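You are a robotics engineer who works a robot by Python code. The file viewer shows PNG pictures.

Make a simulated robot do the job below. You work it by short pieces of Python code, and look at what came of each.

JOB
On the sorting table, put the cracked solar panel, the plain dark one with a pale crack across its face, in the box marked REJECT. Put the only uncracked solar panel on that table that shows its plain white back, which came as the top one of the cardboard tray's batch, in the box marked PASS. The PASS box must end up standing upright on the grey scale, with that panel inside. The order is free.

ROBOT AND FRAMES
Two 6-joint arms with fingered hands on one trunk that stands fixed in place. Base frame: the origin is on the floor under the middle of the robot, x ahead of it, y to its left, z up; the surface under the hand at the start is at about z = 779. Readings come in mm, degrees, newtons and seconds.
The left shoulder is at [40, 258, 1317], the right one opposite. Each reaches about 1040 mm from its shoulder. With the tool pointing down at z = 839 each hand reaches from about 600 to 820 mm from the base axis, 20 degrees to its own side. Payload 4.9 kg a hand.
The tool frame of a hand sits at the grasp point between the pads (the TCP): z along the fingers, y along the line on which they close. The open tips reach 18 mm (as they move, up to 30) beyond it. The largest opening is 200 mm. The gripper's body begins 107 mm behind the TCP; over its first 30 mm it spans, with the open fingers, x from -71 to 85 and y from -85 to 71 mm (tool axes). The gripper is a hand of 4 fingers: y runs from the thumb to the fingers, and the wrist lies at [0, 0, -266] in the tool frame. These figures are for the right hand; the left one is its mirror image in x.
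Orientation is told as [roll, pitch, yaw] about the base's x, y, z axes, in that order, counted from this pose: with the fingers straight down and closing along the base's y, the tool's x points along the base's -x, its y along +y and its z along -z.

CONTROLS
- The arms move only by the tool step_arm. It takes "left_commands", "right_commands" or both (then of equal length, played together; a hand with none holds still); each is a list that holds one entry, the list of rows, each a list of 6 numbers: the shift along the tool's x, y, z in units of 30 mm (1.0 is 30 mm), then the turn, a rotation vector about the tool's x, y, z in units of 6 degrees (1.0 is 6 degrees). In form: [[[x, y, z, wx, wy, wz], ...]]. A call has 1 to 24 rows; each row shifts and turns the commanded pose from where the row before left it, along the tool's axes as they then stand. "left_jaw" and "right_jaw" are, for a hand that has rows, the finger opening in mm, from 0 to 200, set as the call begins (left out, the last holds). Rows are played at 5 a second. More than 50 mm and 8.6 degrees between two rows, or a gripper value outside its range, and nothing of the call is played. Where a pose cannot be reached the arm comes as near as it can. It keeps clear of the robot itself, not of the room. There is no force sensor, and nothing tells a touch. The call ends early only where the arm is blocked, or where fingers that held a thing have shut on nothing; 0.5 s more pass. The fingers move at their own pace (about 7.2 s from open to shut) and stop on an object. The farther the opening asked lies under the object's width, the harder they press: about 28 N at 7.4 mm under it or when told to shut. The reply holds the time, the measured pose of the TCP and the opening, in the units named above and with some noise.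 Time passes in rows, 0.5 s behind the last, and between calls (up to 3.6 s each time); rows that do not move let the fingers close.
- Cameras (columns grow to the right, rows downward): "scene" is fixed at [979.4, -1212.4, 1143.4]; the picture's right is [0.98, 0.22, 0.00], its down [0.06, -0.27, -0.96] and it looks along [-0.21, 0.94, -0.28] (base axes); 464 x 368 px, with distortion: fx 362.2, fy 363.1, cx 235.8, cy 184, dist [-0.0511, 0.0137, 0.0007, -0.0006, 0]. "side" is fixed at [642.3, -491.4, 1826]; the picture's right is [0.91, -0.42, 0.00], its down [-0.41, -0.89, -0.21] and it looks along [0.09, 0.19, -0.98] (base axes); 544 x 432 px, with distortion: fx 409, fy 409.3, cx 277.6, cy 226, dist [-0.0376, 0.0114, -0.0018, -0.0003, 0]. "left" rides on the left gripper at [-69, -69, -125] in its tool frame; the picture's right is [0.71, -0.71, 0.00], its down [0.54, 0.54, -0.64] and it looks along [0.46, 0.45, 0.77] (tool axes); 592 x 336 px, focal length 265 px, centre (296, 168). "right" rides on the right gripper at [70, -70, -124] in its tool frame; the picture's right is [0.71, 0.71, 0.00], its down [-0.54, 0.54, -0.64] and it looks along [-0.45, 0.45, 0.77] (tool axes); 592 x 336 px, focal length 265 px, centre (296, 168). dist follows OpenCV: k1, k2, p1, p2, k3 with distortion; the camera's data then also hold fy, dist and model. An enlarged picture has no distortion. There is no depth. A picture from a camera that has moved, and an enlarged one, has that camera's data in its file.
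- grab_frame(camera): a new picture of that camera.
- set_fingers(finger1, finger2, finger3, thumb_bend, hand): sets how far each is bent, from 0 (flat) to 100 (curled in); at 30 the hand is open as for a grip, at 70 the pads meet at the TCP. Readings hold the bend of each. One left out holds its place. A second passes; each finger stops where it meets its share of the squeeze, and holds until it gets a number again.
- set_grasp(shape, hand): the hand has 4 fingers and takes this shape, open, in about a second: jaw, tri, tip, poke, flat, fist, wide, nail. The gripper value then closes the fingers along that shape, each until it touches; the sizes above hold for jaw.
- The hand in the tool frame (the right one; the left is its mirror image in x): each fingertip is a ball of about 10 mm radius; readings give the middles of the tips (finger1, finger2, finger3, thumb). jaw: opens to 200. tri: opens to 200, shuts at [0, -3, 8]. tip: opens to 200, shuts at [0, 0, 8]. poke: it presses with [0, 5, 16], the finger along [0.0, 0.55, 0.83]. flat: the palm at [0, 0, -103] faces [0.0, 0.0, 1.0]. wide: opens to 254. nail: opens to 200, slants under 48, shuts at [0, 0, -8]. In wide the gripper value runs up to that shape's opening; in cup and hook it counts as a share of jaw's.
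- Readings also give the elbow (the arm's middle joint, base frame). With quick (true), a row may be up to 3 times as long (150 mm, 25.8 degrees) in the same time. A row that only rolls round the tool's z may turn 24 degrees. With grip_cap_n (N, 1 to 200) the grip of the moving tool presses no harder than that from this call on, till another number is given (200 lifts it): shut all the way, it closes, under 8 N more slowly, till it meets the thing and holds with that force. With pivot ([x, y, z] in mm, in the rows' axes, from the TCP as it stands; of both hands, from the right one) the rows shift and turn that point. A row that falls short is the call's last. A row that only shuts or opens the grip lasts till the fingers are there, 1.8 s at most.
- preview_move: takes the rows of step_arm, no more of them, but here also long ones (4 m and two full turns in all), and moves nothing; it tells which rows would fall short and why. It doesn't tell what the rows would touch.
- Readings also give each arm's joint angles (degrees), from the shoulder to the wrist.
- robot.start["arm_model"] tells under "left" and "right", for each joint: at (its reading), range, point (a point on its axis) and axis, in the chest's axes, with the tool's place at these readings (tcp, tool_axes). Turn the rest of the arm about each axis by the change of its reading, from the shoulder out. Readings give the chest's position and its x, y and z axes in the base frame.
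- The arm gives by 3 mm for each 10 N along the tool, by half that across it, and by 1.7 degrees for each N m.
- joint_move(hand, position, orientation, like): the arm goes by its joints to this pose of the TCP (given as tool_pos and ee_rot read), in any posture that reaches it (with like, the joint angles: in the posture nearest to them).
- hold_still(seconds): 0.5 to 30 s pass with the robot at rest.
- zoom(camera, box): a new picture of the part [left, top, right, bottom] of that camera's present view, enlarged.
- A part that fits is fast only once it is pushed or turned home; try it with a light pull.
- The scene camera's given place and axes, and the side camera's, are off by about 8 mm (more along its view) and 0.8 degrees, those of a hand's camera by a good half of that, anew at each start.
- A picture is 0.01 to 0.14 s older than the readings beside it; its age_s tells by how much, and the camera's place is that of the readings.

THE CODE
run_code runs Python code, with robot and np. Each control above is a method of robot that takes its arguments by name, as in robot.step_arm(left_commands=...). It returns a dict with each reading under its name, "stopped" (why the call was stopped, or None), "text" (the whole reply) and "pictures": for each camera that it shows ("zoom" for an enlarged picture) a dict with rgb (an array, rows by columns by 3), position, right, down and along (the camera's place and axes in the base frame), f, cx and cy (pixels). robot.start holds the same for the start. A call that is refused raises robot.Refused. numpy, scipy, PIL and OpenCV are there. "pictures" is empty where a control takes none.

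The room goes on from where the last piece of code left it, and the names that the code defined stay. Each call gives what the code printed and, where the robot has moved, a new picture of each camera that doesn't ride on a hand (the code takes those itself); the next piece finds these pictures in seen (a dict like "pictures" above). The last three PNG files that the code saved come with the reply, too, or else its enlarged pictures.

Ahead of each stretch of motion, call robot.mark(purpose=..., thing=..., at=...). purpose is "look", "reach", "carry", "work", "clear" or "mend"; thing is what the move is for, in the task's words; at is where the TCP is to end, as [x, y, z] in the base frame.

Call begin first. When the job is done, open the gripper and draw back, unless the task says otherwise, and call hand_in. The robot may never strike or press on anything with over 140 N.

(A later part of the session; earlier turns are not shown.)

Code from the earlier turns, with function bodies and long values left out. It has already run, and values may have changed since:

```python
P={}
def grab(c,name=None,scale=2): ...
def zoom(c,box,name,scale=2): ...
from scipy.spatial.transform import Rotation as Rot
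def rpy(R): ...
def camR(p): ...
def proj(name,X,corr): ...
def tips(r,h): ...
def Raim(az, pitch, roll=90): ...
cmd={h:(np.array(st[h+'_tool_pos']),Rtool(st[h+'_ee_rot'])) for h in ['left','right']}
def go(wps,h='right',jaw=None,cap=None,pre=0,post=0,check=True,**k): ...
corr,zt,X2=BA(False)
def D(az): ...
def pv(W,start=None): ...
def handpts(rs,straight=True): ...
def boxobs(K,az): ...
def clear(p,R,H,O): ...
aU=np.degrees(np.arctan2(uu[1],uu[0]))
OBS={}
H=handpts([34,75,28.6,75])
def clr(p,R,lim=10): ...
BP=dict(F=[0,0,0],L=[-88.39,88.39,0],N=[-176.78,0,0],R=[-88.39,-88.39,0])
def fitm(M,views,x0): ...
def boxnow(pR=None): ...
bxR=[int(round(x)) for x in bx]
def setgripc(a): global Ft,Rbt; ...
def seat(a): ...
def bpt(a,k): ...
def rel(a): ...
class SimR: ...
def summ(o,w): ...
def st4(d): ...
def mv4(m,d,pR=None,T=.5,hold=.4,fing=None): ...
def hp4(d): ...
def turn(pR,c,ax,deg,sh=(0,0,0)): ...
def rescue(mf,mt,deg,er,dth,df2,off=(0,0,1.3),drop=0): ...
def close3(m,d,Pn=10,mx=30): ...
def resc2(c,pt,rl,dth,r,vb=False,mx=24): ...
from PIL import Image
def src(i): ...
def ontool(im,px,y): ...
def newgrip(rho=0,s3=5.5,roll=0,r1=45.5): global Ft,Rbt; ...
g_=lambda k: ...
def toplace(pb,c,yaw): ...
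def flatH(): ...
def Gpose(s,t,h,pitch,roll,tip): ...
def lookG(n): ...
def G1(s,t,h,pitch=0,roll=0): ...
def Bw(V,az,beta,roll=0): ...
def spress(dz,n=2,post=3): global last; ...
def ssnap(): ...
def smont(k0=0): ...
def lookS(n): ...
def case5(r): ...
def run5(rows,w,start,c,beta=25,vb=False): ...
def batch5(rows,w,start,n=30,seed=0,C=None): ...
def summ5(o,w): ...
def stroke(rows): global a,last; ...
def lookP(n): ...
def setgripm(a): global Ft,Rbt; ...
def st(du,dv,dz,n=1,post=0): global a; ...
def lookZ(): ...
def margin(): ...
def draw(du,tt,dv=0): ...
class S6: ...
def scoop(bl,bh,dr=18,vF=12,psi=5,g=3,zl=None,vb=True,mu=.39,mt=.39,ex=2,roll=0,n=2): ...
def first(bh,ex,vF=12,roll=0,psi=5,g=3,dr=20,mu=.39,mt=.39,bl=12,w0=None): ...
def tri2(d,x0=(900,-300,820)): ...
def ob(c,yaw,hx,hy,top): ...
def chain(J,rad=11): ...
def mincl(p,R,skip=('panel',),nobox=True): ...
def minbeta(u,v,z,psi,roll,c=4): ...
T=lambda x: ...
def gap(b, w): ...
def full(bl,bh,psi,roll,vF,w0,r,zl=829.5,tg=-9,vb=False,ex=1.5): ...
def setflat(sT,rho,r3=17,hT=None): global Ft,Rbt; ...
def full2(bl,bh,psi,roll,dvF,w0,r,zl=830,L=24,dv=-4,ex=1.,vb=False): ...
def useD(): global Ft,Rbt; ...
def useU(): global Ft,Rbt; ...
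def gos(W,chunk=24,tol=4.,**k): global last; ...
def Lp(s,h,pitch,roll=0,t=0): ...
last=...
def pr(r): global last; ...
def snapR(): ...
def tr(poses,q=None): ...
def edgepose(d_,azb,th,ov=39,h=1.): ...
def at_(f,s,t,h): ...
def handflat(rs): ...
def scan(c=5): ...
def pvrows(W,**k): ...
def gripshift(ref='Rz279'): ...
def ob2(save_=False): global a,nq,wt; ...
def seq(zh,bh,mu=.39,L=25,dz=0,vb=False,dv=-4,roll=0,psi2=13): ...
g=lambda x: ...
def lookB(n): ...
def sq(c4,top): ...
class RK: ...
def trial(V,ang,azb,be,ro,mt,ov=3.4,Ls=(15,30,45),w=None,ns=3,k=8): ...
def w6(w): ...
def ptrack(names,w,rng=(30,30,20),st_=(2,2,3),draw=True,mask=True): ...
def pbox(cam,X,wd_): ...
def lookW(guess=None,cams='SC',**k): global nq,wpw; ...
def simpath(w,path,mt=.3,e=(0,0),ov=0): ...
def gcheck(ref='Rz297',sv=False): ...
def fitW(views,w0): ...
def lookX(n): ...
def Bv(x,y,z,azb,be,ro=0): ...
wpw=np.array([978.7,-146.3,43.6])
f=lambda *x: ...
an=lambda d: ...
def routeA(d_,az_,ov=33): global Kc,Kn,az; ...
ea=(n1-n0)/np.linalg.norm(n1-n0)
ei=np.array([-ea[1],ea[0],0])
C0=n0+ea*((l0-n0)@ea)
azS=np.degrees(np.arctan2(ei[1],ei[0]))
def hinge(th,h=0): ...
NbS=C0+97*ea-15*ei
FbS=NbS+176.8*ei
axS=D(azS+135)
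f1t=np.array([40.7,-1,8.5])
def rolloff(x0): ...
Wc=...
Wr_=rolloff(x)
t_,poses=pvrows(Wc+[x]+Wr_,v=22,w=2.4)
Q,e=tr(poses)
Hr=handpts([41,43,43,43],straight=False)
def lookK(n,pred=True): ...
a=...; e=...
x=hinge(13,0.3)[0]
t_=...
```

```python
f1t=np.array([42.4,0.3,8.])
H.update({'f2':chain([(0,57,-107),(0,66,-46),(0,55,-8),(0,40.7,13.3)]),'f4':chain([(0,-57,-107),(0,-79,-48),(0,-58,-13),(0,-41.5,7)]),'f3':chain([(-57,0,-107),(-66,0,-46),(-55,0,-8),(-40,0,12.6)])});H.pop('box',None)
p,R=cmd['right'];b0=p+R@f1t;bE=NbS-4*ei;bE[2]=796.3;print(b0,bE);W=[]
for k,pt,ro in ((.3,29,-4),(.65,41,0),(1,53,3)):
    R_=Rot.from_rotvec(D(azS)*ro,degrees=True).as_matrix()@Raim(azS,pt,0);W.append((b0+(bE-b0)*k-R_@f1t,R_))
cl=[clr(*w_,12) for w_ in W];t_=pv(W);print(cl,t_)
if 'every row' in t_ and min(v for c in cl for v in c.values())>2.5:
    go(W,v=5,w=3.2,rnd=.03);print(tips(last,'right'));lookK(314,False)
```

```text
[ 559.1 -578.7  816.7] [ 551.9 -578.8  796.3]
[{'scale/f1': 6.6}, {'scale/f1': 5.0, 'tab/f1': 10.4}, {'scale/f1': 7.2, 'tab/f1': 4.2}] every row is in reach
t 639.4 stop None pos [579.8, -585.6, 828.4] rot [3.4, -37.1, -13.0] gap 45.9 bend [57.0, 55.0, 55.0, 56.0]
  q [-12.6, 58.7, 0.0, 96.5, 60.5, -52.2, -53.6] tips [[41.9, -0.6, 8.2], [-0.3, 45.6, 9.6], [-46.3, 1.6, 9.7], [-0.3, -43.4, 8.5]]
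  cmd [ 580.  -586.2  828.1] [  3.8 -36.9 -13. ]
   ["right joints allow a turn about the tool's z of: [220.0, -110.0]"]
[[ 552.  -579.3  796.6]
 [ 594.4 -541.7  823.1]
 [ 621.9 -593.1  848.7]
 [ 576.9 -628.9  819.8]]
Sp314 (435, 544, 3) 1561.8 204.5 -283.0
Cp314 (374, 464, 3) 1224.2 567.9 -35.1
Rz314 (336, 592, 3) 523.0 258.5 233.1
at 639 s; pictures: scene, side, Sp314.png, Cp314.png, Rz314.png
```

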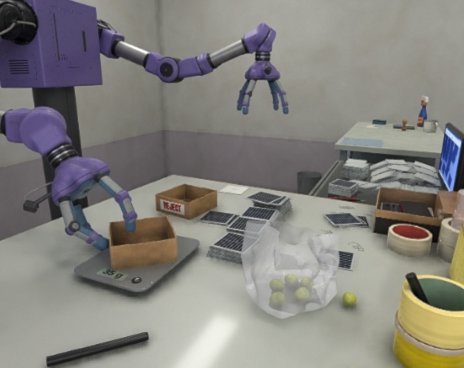

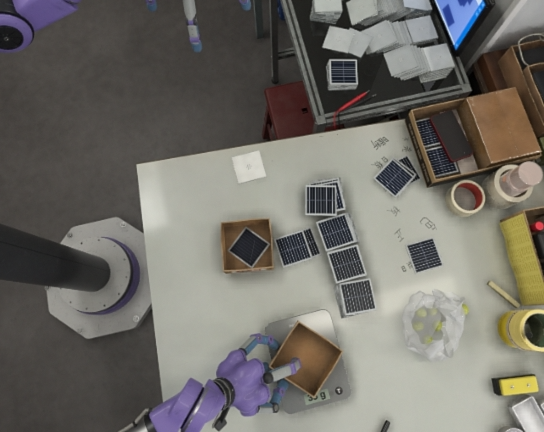

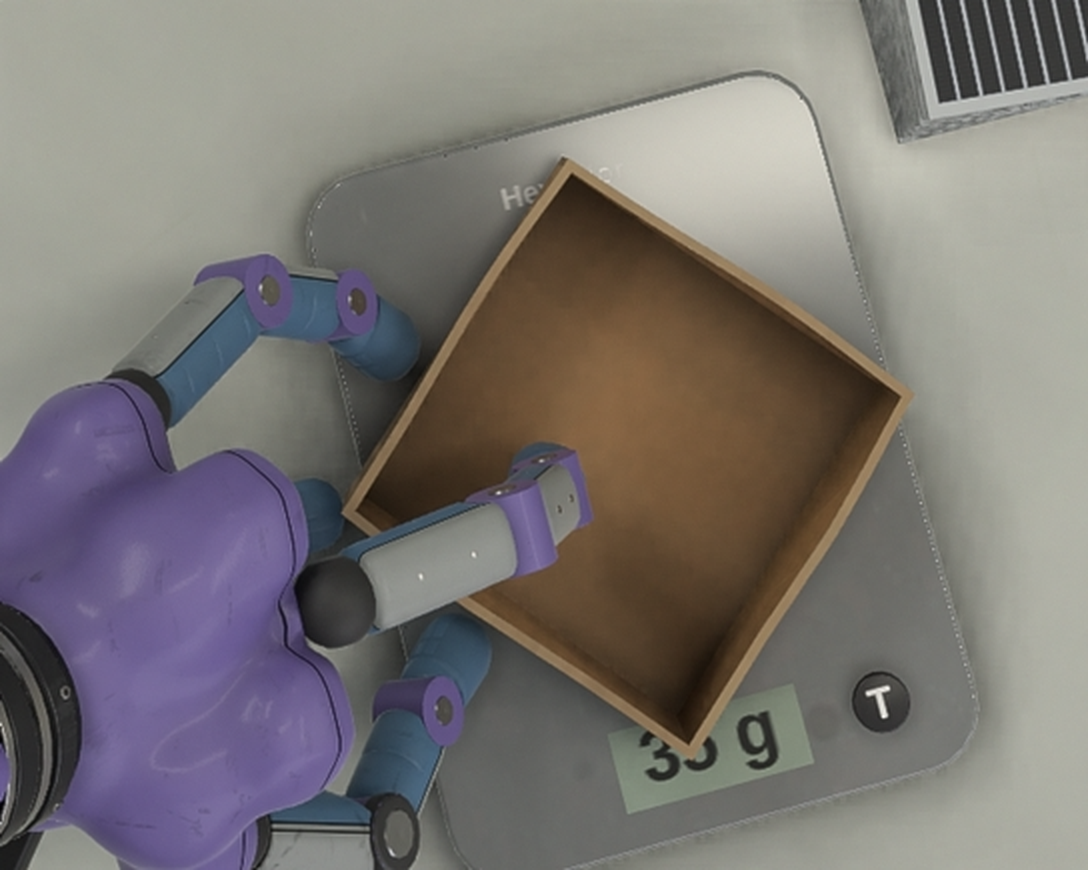

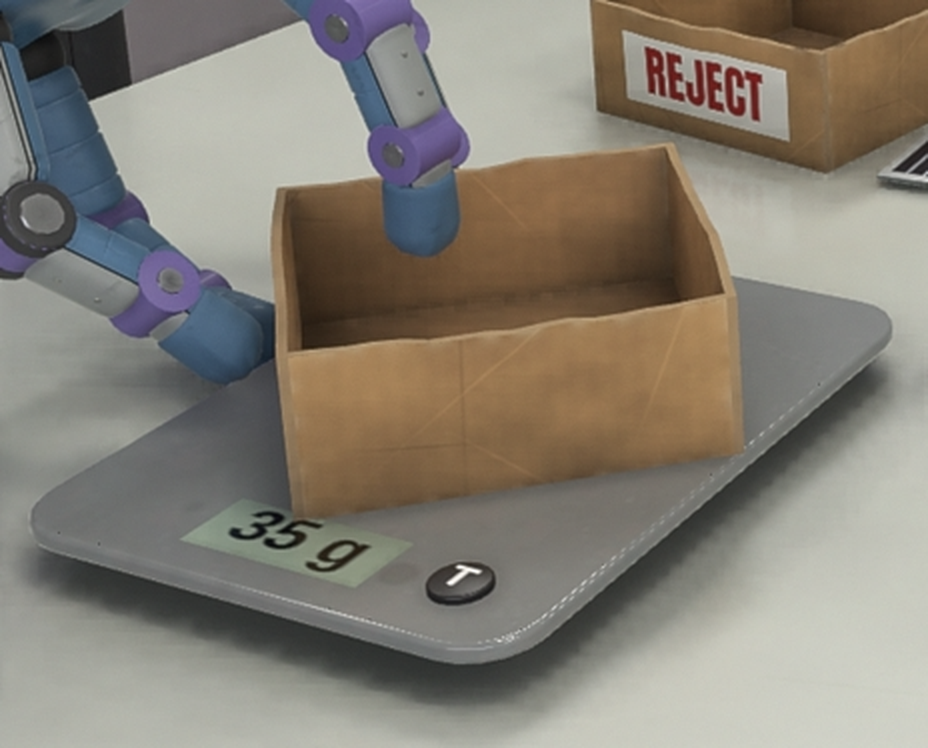

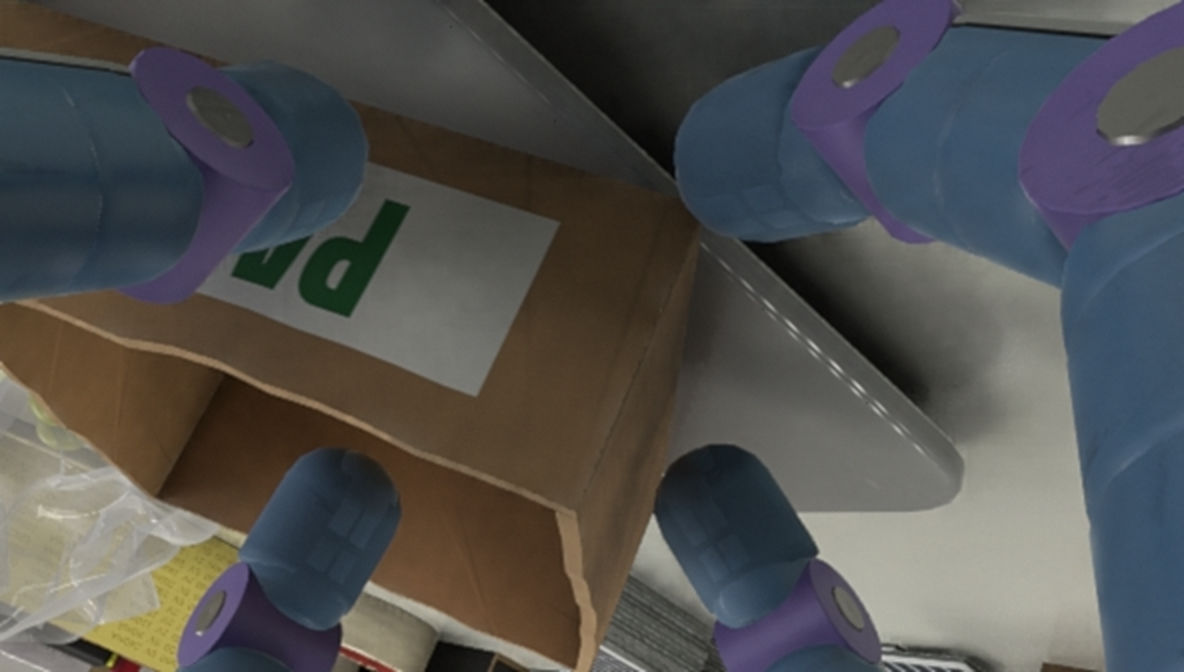

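```python
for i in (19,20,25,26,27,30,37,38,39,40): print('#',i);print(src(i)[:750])
aS,e=fitm(BP,{'Sp314':dict(F=(914,396),L=(566,156),R=(691,758),N=(341,514)),'Cp314':dict(F=(732,296),L=(673,143),R=(284,353),N=(276,187),Fb=(743,452),Rb=(294,516))},a);bS=(bpt(aS,'F')+bpt(aS,'N'))/2;print(aS,e,bS,aS[3]+aU)
zoom('side',[205,132,295,204],'Sw315');zoom('scene',[195,160,272,222],'Cw315');zoom('side',[268,205,363,281],'Sl315')
wpw,e,cnt=ptrack(['Sw315','Cw315'],wpw,rng=(4,4,3),mask=False);print(wpw,e,cnt)
```

```text
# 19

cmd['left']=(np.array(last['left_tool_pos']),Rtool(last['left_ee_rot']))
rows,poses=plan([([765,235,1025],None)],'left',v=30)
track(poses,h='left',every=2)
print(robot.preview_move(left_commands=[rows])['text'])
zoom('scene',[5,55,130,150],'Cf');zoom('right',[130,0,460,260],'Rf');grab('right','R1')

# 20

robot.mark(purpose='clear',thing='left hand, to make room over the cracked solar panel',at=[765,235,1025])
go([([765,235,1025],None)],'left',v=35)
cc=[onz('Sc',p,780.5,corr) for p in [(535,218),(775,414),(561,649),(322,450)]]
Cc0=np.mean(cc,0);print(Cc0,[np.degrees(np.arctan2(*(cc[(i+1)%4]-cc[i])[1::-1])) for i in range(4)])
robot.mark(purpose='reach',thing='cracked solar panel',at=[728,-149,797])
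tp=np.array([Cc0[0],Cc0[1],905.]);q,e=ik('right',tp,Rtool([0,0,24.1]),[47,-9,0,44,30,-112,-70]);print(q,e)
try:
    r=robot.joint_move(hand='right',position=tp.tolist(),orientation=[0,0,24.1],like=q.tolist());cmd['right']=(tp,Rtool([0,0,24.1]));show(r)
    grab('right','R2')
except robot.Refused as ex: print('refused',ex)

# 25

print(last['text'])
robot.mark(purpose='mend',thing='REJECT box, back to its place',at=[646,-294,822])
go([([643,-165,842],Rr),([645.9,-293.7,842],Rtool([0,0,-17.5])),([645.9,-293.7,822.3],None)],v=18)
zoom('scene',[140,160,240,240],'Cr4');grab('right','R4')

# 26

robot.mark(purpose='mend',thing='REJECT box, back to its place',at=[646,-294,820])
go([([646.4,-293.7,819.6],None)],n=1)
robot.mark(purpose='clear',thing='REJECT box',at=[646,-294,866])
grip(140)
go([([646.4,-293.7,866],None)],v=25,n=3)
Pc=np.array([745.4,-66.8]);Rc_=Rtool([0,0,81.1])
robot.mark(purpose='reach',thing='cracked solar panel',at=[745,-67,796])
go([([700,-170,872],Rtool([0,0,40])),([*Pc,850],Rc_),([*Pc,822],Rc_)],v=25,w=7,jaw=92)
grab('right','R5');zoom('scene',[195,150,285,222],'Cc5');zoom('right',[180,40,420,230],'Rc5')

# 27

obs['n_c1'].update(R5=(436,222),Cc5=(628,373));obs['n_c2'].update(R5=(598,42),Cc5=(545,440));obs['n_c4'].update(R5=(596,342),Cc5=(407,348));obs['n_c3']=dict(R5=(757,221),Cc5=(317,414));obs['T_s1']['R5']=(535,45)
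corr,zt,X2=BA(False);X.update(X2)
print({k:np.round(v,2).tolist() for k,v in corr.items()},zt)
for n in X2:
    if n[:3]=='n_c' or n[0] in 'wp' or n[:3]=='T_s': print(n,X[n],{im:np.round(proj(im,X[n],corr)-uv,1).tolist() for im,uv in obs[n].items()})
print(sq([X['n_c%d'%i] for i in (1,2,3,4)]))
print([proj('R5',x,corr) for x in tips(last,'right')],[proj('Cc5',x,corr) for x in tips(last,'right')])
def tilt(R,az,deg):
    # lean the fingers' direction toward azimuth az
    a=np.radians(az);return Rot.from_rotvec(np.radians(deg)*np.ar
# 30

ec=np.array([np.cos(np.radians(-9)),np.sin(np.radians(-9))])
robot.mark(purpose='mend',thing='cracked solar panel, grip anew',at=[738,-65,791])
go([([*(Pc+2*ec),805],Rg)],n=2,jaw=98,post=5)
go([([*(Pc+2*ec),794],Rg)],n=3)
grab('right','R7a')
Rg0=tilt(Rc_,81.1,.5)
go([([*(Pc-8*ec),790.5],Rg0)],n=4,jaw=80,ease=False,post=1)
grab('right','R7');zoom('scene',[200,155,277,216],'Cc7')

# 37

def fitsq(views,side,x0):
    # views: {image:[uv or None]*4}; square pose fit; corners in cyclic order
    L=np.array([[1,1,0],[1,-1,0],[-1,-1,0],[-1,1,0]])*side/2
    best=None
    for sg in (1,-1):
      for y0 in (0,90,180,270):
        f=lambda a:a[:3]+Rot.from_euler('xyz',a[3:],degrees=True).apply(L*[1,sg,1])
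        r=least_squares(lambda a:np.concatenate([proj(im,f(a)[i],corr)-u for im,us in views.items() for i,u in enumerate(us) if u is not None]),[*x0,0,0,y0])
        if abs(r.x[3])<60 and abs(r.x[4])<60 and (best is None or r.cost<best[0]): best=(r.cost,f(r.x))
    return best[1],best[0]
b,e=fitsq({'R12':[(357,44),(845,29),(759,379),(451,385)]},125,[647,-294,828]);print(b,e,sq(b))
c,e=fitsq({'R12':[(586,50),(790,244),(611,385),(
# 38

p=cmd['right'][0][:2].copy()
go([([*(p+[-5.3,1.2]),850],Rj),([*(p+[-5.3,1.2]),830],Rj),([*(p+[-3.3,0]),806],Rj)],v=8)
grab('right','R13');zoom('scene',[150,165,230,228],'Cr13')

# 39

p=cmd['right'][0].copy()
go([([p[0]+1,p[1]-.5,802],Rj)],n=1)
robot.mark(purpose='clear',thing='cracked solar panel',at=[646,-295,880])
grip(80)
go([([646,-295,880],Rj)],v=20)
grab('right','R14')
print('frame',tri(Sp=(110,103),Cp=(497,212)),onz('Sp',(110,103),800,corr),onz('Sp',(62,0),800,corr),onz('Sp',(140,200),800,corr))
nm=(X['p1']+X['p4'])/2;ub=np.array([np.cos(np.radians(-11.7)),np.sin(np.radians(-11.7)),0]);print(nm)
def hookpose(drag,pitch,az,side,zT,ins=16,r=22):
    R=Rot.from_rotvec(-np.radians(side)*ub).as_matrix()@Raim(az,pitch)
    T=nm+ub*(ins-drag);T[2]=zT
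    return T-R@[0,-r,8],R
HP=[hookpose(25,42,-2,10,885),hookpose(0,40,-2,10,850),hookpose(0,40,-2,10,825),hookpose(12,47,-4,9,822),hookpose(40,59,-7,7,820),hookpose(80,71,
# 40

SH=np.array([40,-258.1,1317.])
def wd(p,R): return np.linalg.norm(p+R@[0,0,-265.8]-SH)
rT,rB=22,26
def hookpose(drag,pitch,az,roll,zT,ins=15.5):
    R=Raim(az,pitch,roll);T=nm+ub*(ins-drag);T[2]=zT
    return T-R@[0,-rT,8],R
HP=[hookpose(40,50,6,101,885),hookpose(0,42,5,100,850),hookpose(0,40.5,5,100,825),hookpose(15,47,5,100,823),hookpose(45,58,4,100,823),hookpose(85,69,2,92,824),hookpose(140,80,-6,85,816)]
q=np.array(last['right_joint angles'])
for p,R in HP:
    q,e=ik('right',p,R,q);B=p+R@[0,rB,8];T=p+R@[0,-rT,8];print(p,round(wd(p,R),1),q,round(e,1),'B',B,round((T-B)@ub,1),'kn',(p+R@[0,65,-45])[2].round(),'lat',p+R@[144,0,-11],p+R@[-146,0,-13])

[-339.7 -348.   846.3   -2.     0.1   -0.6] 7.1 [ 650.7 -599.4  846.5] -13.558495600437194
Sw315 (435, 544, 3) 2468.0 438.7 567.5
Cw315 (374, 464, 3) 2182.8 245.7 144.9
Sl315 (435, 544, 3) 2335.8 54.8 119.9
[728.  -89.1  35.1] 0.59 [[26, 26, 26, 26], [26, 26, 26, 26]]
at 639 s; pictures: Sl315.png, Sw315.png, Cw315.png
```

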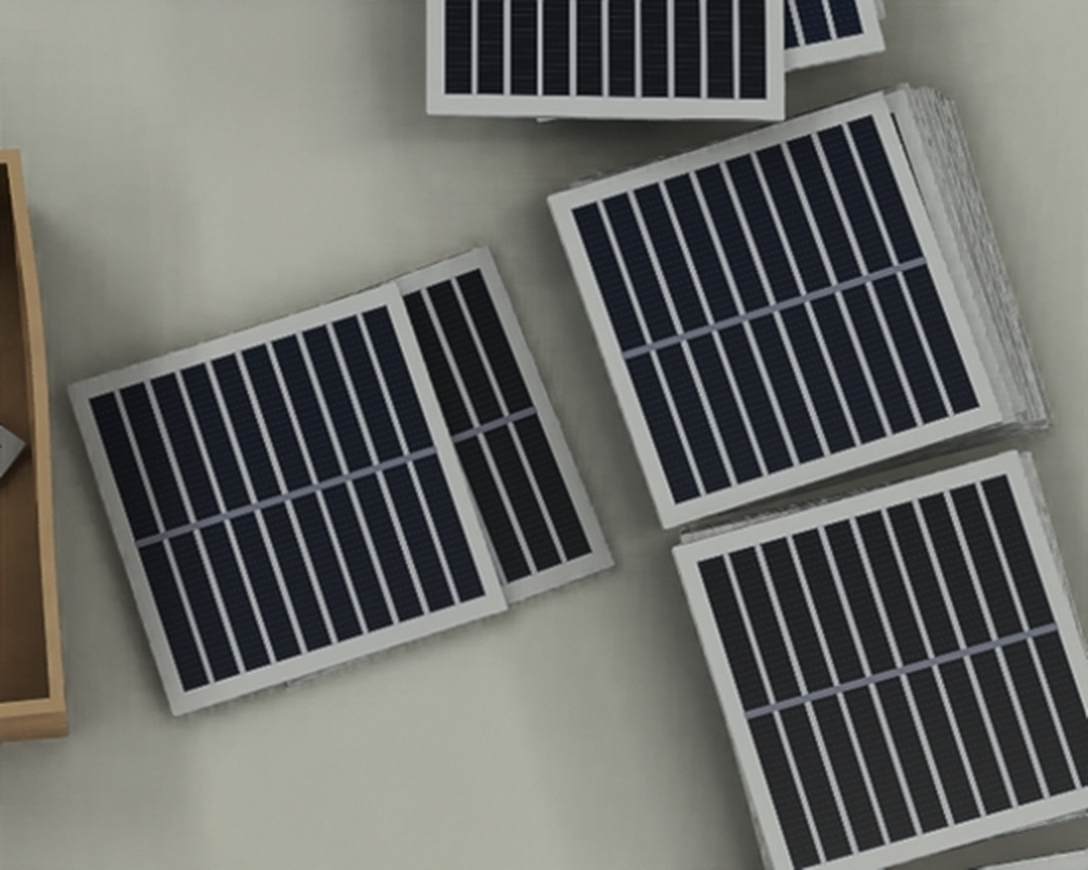

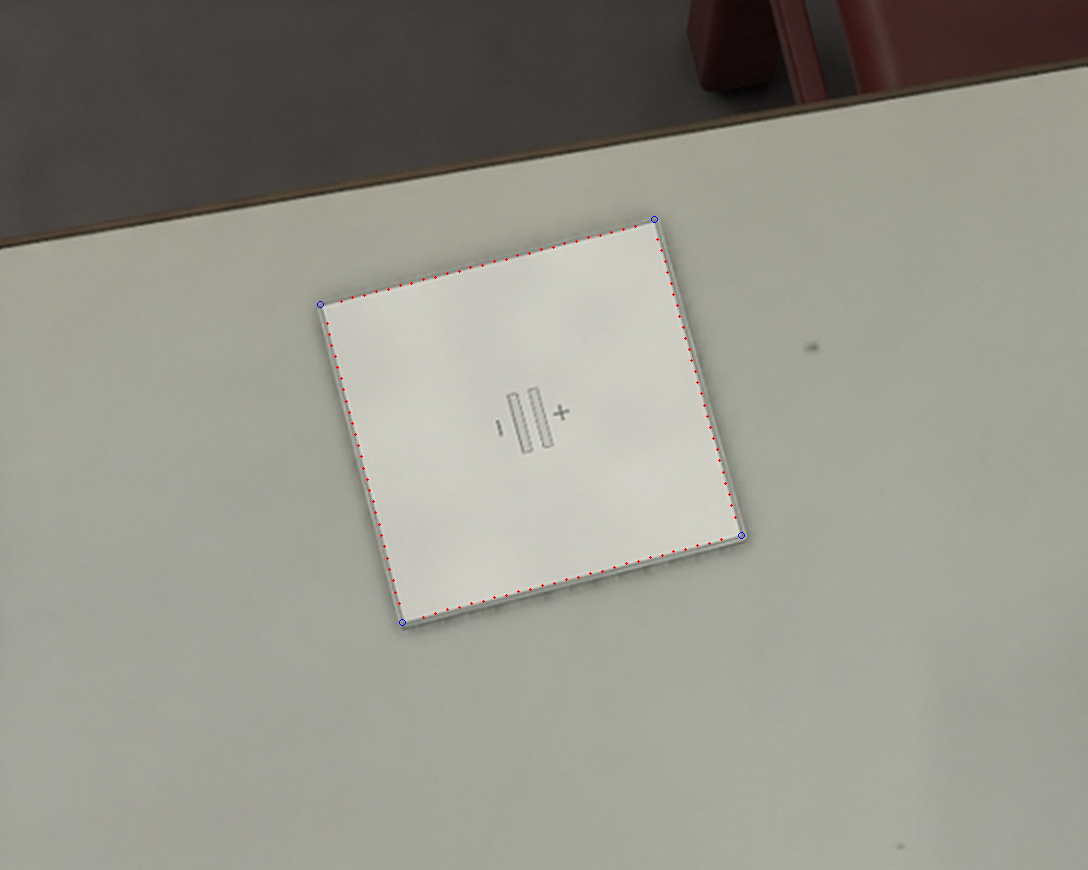

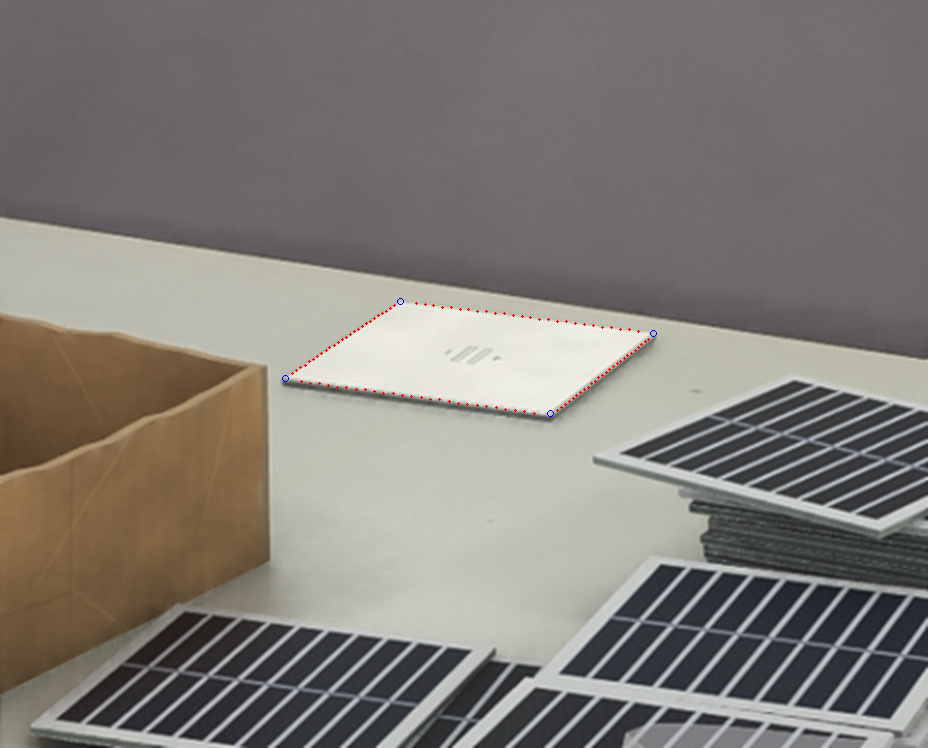

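```python
Image.fromarray(np.vstack([np.hstack([np.asarray(P[n]['rgb']) for n in ns]) for ns in (('Cc9','Cc10'),('Cc11','Cr13'))])).resize((1392,1122),Image.LANCZOS).save('cmp2.png')
Image.fromarray(np.vstack([np.hstack([np.asarray(P[n]['rgb']) for n in ns]) for ns in (('R9a','R9'),('R10','R11'),('R12','R13'))])).save('cmp.png')
Image.fromarray(np.asarray(P['Cf']['rgb'])).resize((928,748),Image.LANCZOS).save('cmp3.png')
# where the panel sat in the tool when held: from the hand camera's own pose data
def toolof(n):
    p=P[n];Rc=camR(p);Rt_=np.array([[.7071,.7071,0],[-.5417,.5417,-.6428],[-.4545,.4545,.766]]).T;R=Rc@Rt_.T;return np.array(p['position'])-R@[70,-70,-124],R
for n in ('R6','R9a','R9','R10','R11','R13'):
    p,R=toolof(n);print(n,p,rpy(R))
```

```text
R6 [744.6 -65.3 792.4] [-0.3 -1.8 81. ]
R9a [733.3 -69.  796.7] [ 0.3 -0.1 79.1]
R9 [735.5 -67.8 796.4] [-0.4 -0.2 79.1]
R10 [738.  -68.5 794. ] [-0.2 -0.1 79.1]
R11 [735.6 -67.6 814.7] [-0.  -0.1 79.2]
R13 [ 645.4 -293.9  805.5] [ -0.   -0.2 116.8]
at 639 s; pictures: cmp2.png, cmp.png, cmp3.png
```

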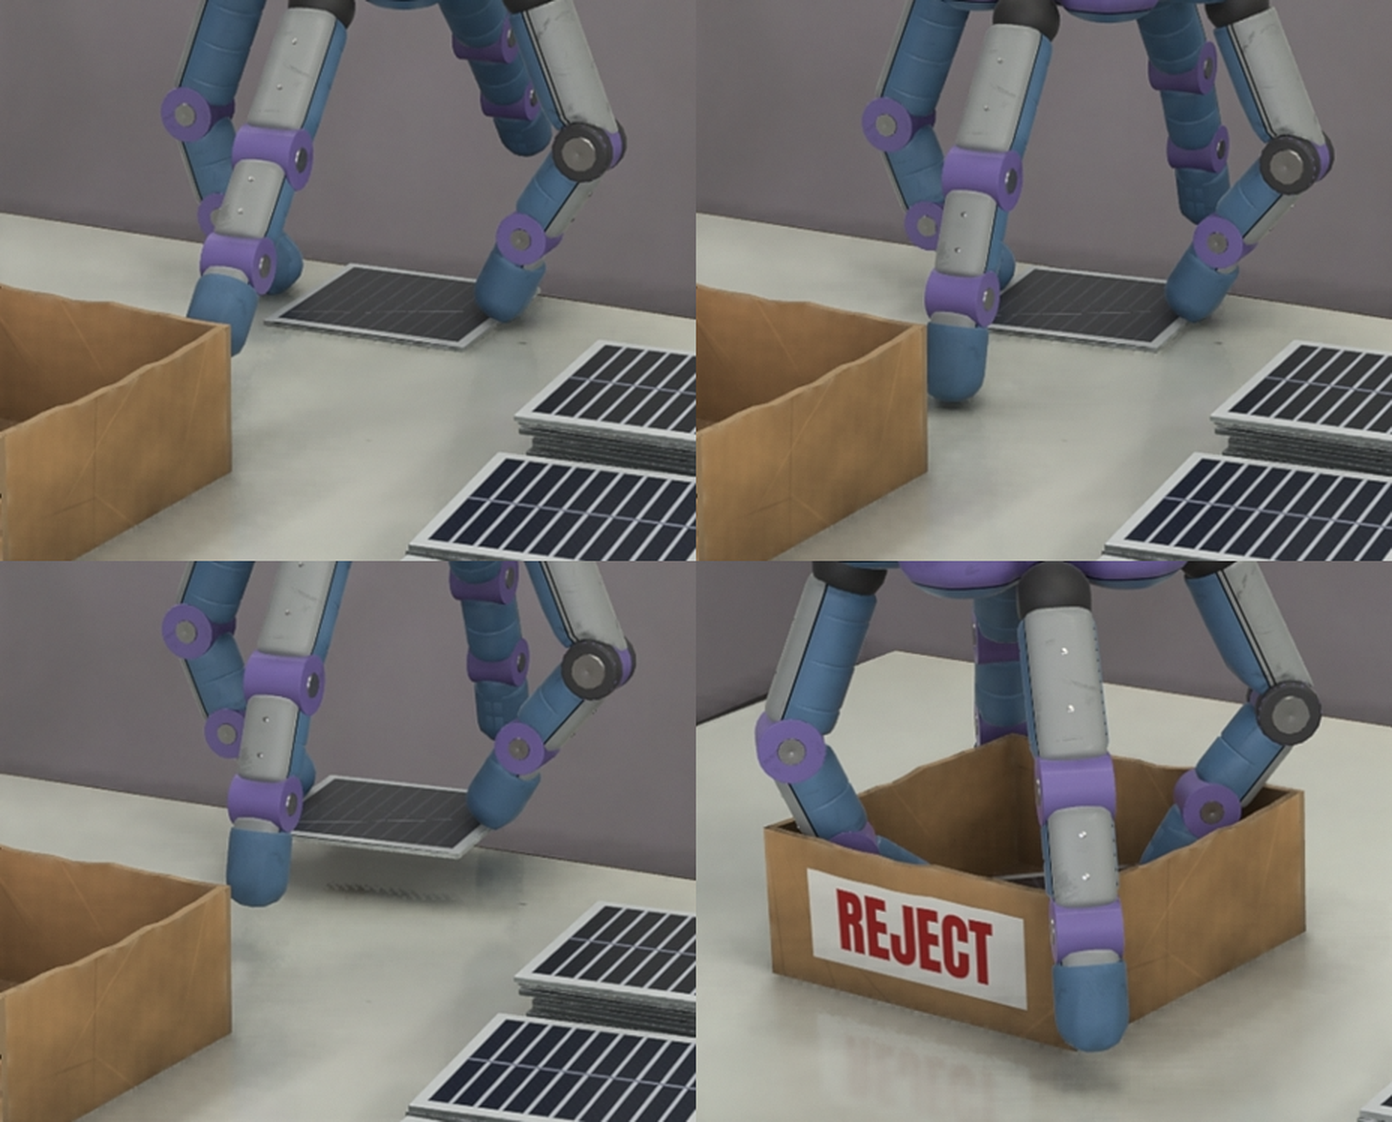

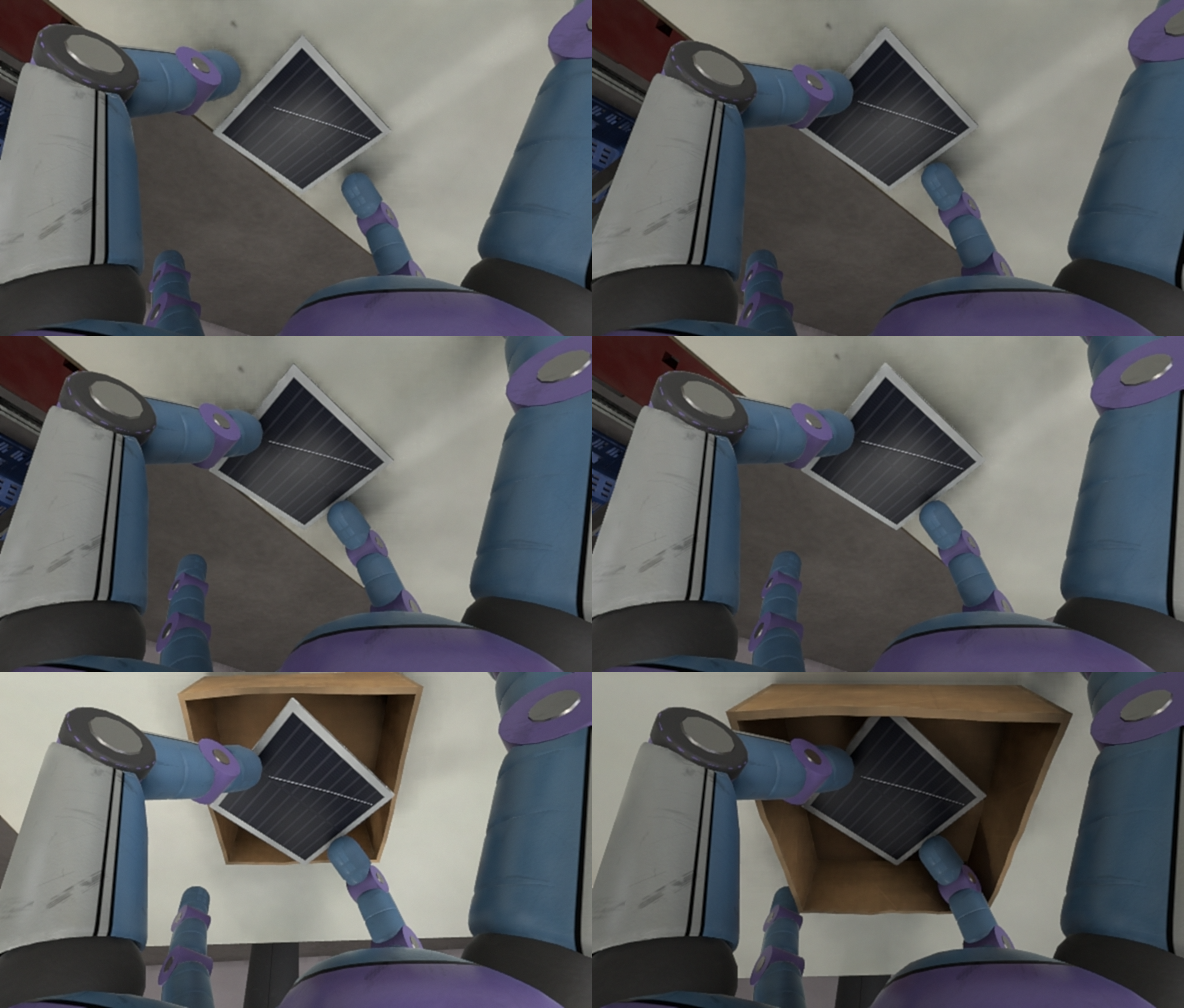

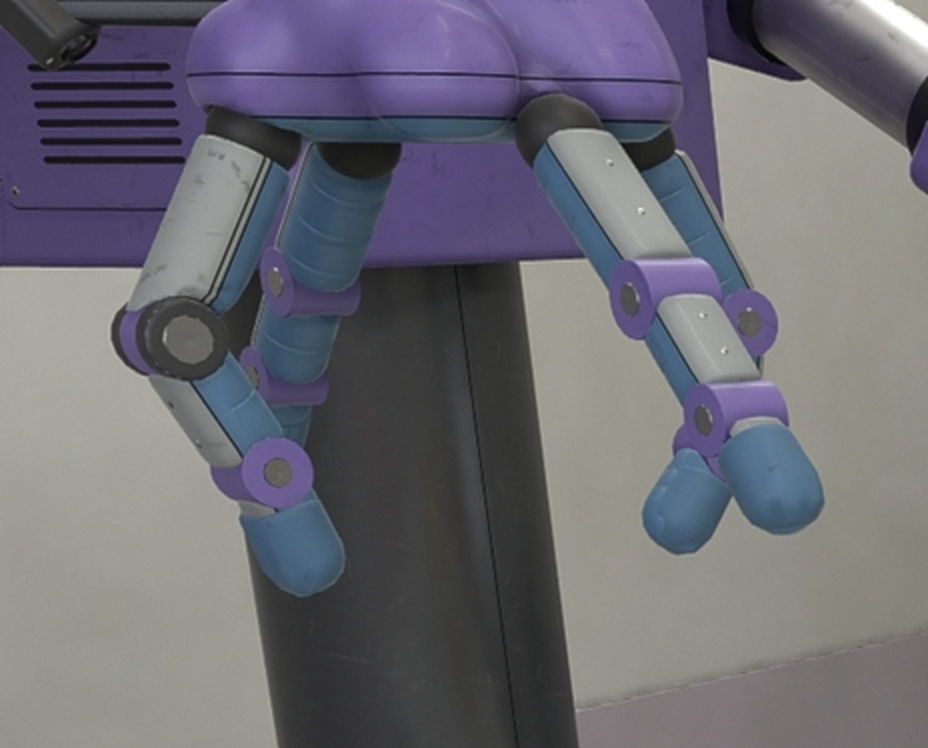

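```python
import inspect
print({k:v for k,v in OBS.items()})
grab('side','S400');grab('scene','C400');grab('right','R400')
```

```text
{'q': (array([1069.7, -286. ,  755. ]), array([[ 0.9, -0.4,  0. ],
       [ 0.4,  0.9,  0. ],
       [ 0. ,  0. ,  1. ]]), array([39.7, 39.7, 30. ])), 's1': (array([ 877.5, -261. ,  787.6]), array([[ 1. ,  0.2,  0. ],
       [-0.2,  1. , -0. ],
       [-0. ,  0. ,  1. ]]), array([40.5, 41. , 30. ])), 's2': (array([ 855. , -355.4,  779. ]), array([[ 1. ,  0.1,  0. ],
       [-0.1,  1. , -0. ],
       [-0. ,  0. ,  1. ]]), array([41., 41., 30.])), 's3': (array([ 843.5, -438. ,  780. ]), array([[ 1. ,  0.2,  0. ],
       [-0.2,  1. , -0. ],
       [-0. ,  0. ,  1. ]]), array([42, 41, 30])), 's4': (array([ 830. , -524. ,  773.5]), array([[ 1. ,  0.3,  0. ],
       [-0.3,  1. , -0. ],
       [-0. ,  0. ,  1. ]]), array([48, 41, 30])), 'rej': (array([ 635.3, -292.7,  803.4]), array([[ 0.9,  0.3,  0. ],
       [-0.3,  0.9, -0. ],
       [-0. ,  0. ,  1. ]]), array([65, 65, 25])), 'scale': (array([ 651.6, -611.1,  786. ]), array([[ 1. ,  0.2,  0. ],
       [-0.2,  1. , -0. ],
       [-0. ,  0. ,  1. ]]), array([ 85, 110,  10])), 'tab': (array([ 961.9, -751.6,  738.4]), array([[ 1. ,  0.3,  0. ],
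       [-0.3,  1. , -0. ],
       [-0. ,  0. ,  1. ]]), array([700, 700,  40])), 'tray': (array([1296.6, -277.7,  809. ]), array([[ 1. ,  0.2,  0. ],
       [-0.2,  1. , -0. ],
       [-0. ,  0. ,  1. ]]), array([140. , 100. ,  30.8])), 'panel': (array([728.4, -90.1, 750.6]), array([[ 0.2, -1. ,  0. ],
       [ 1. ,  0.2,  0. ],
       [ 0. ,  0. ,  1. ]]), array([39.6, 39.6, 30. ])), 's1t': (array([ 855. , -266.5,  793. ]), array([[ 0.9,  0.4,  0. ],
       [-0.4,  0.9, -0. ],
       [-0. ,  0. ,  1. ]]), array([40., 40., 30.])), 'loose': (array([ 757., -335.,  754.]), array([[ 1. ,  0.1,  0. ],
       [-0.1,  1. , -0. ],
       [-0. ,  0. ,  1. ]]), array([55., 42., 30.])), 'q2': (array([1078.2, -284. ,  752.8]), array([[ 0.9, -0.4,  0. ],
       [ 0.4,  0.9,  0. ],
       [ 0. ,  0. ,  1. ]]), array([39.7, 39.7, 30. ])), 'q1': (array([1098.5, -280.8,  750.6]), array([[ 1., -0.,  0.],
       [ 0.,  1.,  0.],
       [ 0.,  0.,  1.]]), array([39.7, 39.7, 30. ])), 'p5': (array([1042.7, -505. ,  750.6]), array([[ 1. ,  0.2,  0. ],
       [-0.2,  1. , -0. ],
       [-0. ,  0. ,  1. ]]), array([39.7, 39.7, 30. ])), 's2b': (array([ 873., -357.,  767.]), array([[ 1. ,  0.2,  0. ],
       [-0.2,  1. , -0. ],
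       [-0. ,  0. ,  1. ]]), array([41., 41., 30.])), 's1m': (array([ 872.4, -266.8,  790. ]), array([[ 1. ,  0.2,  0. ],
       [-0.2,  1. , -0. ],
       [-0. ,  0. ,  1. ]]), array([40., 40., 30.])), 's1b': (array([ 884.5, -258. ,  770. ]), array([[ 1. ,  0.2,  0. ],
       [-0.2,  1. , -0. ],
       [-0. ,  0. ,  1. ]]), array([40.5, 41. , 30. ]))}
at 639 s; pictures: S400.png, C400.png, R400.png
```

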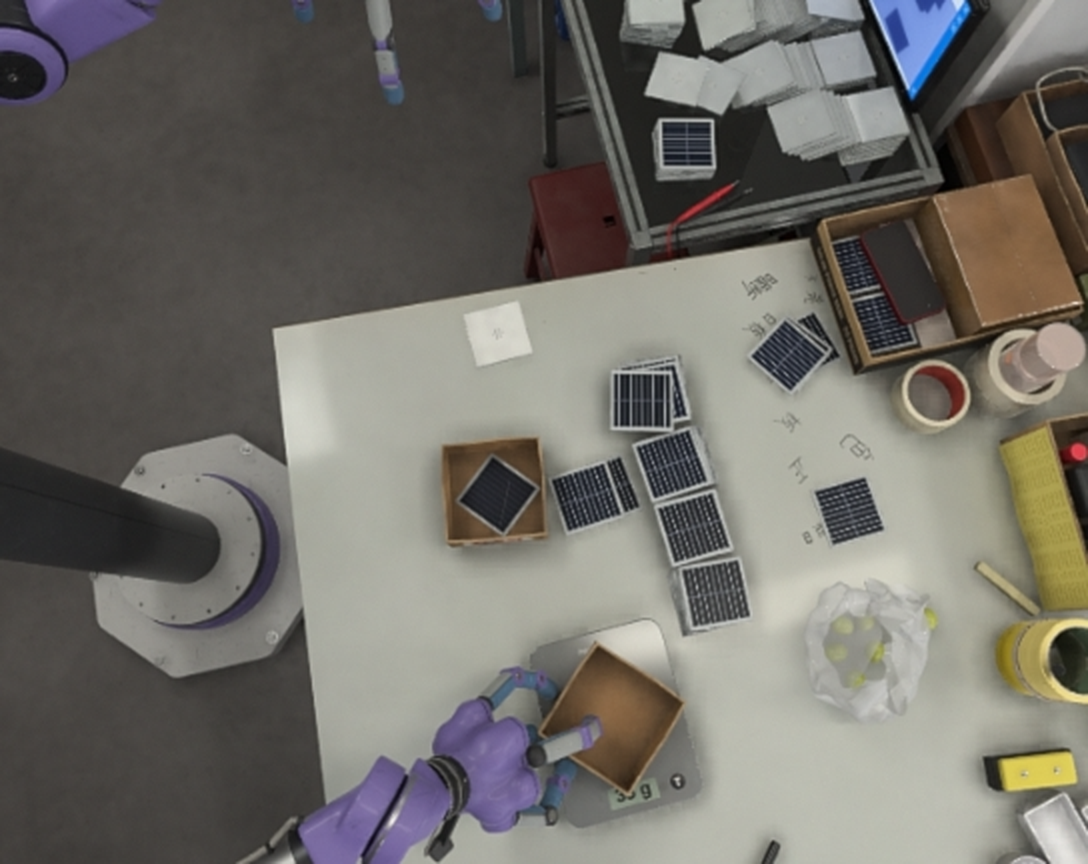

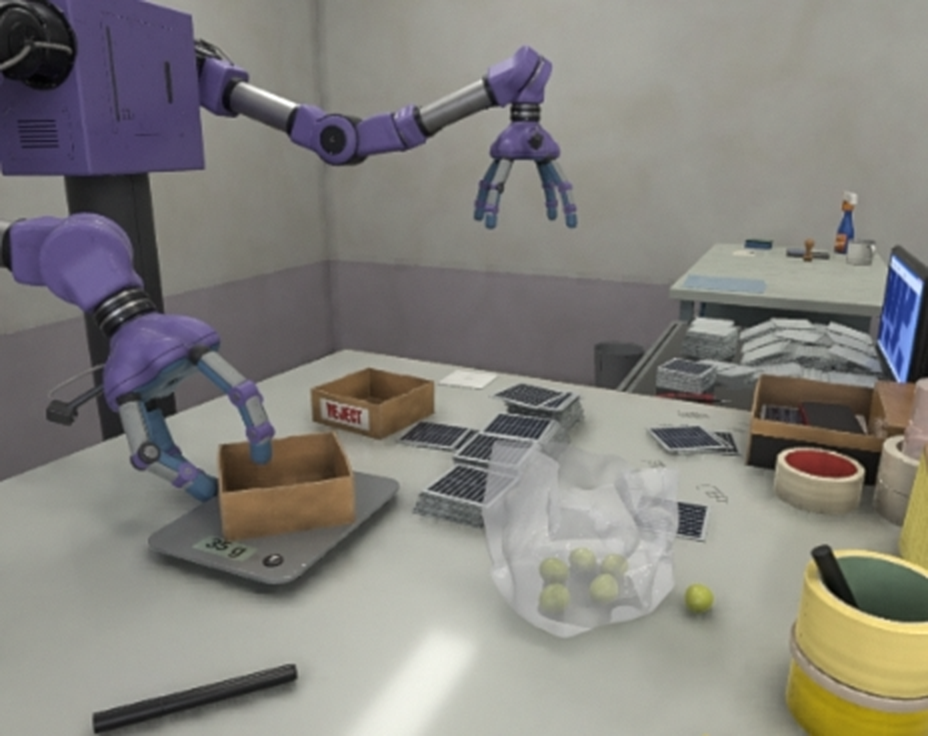

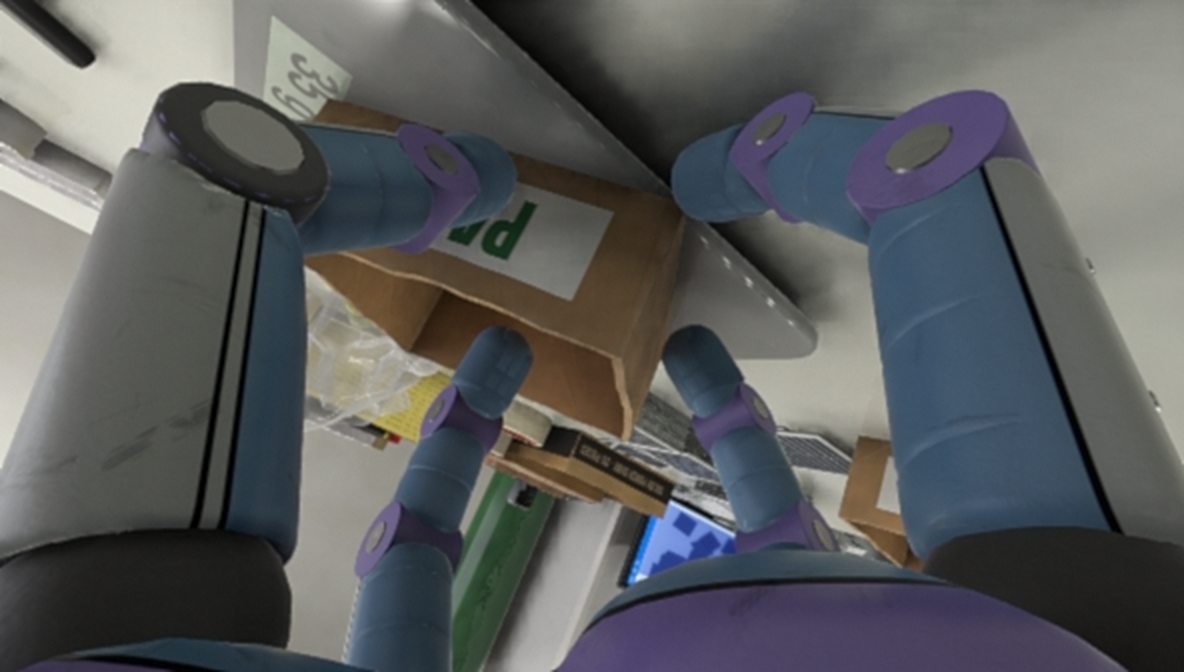

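```python
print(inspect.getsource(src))
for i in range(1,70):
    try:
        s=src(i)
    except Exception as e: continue
zoom('side',[215,135,285,191],'Sw400');zoom('scene',[205,170,265,218],'Cw400')
```

```text
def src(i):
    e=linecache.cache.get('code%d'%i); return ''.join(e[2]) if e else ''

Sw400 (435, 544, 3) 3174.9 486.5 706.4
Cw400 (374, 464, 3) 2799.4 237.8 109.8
at 639 s; pictures: Sw400.png, Cw400.png
```

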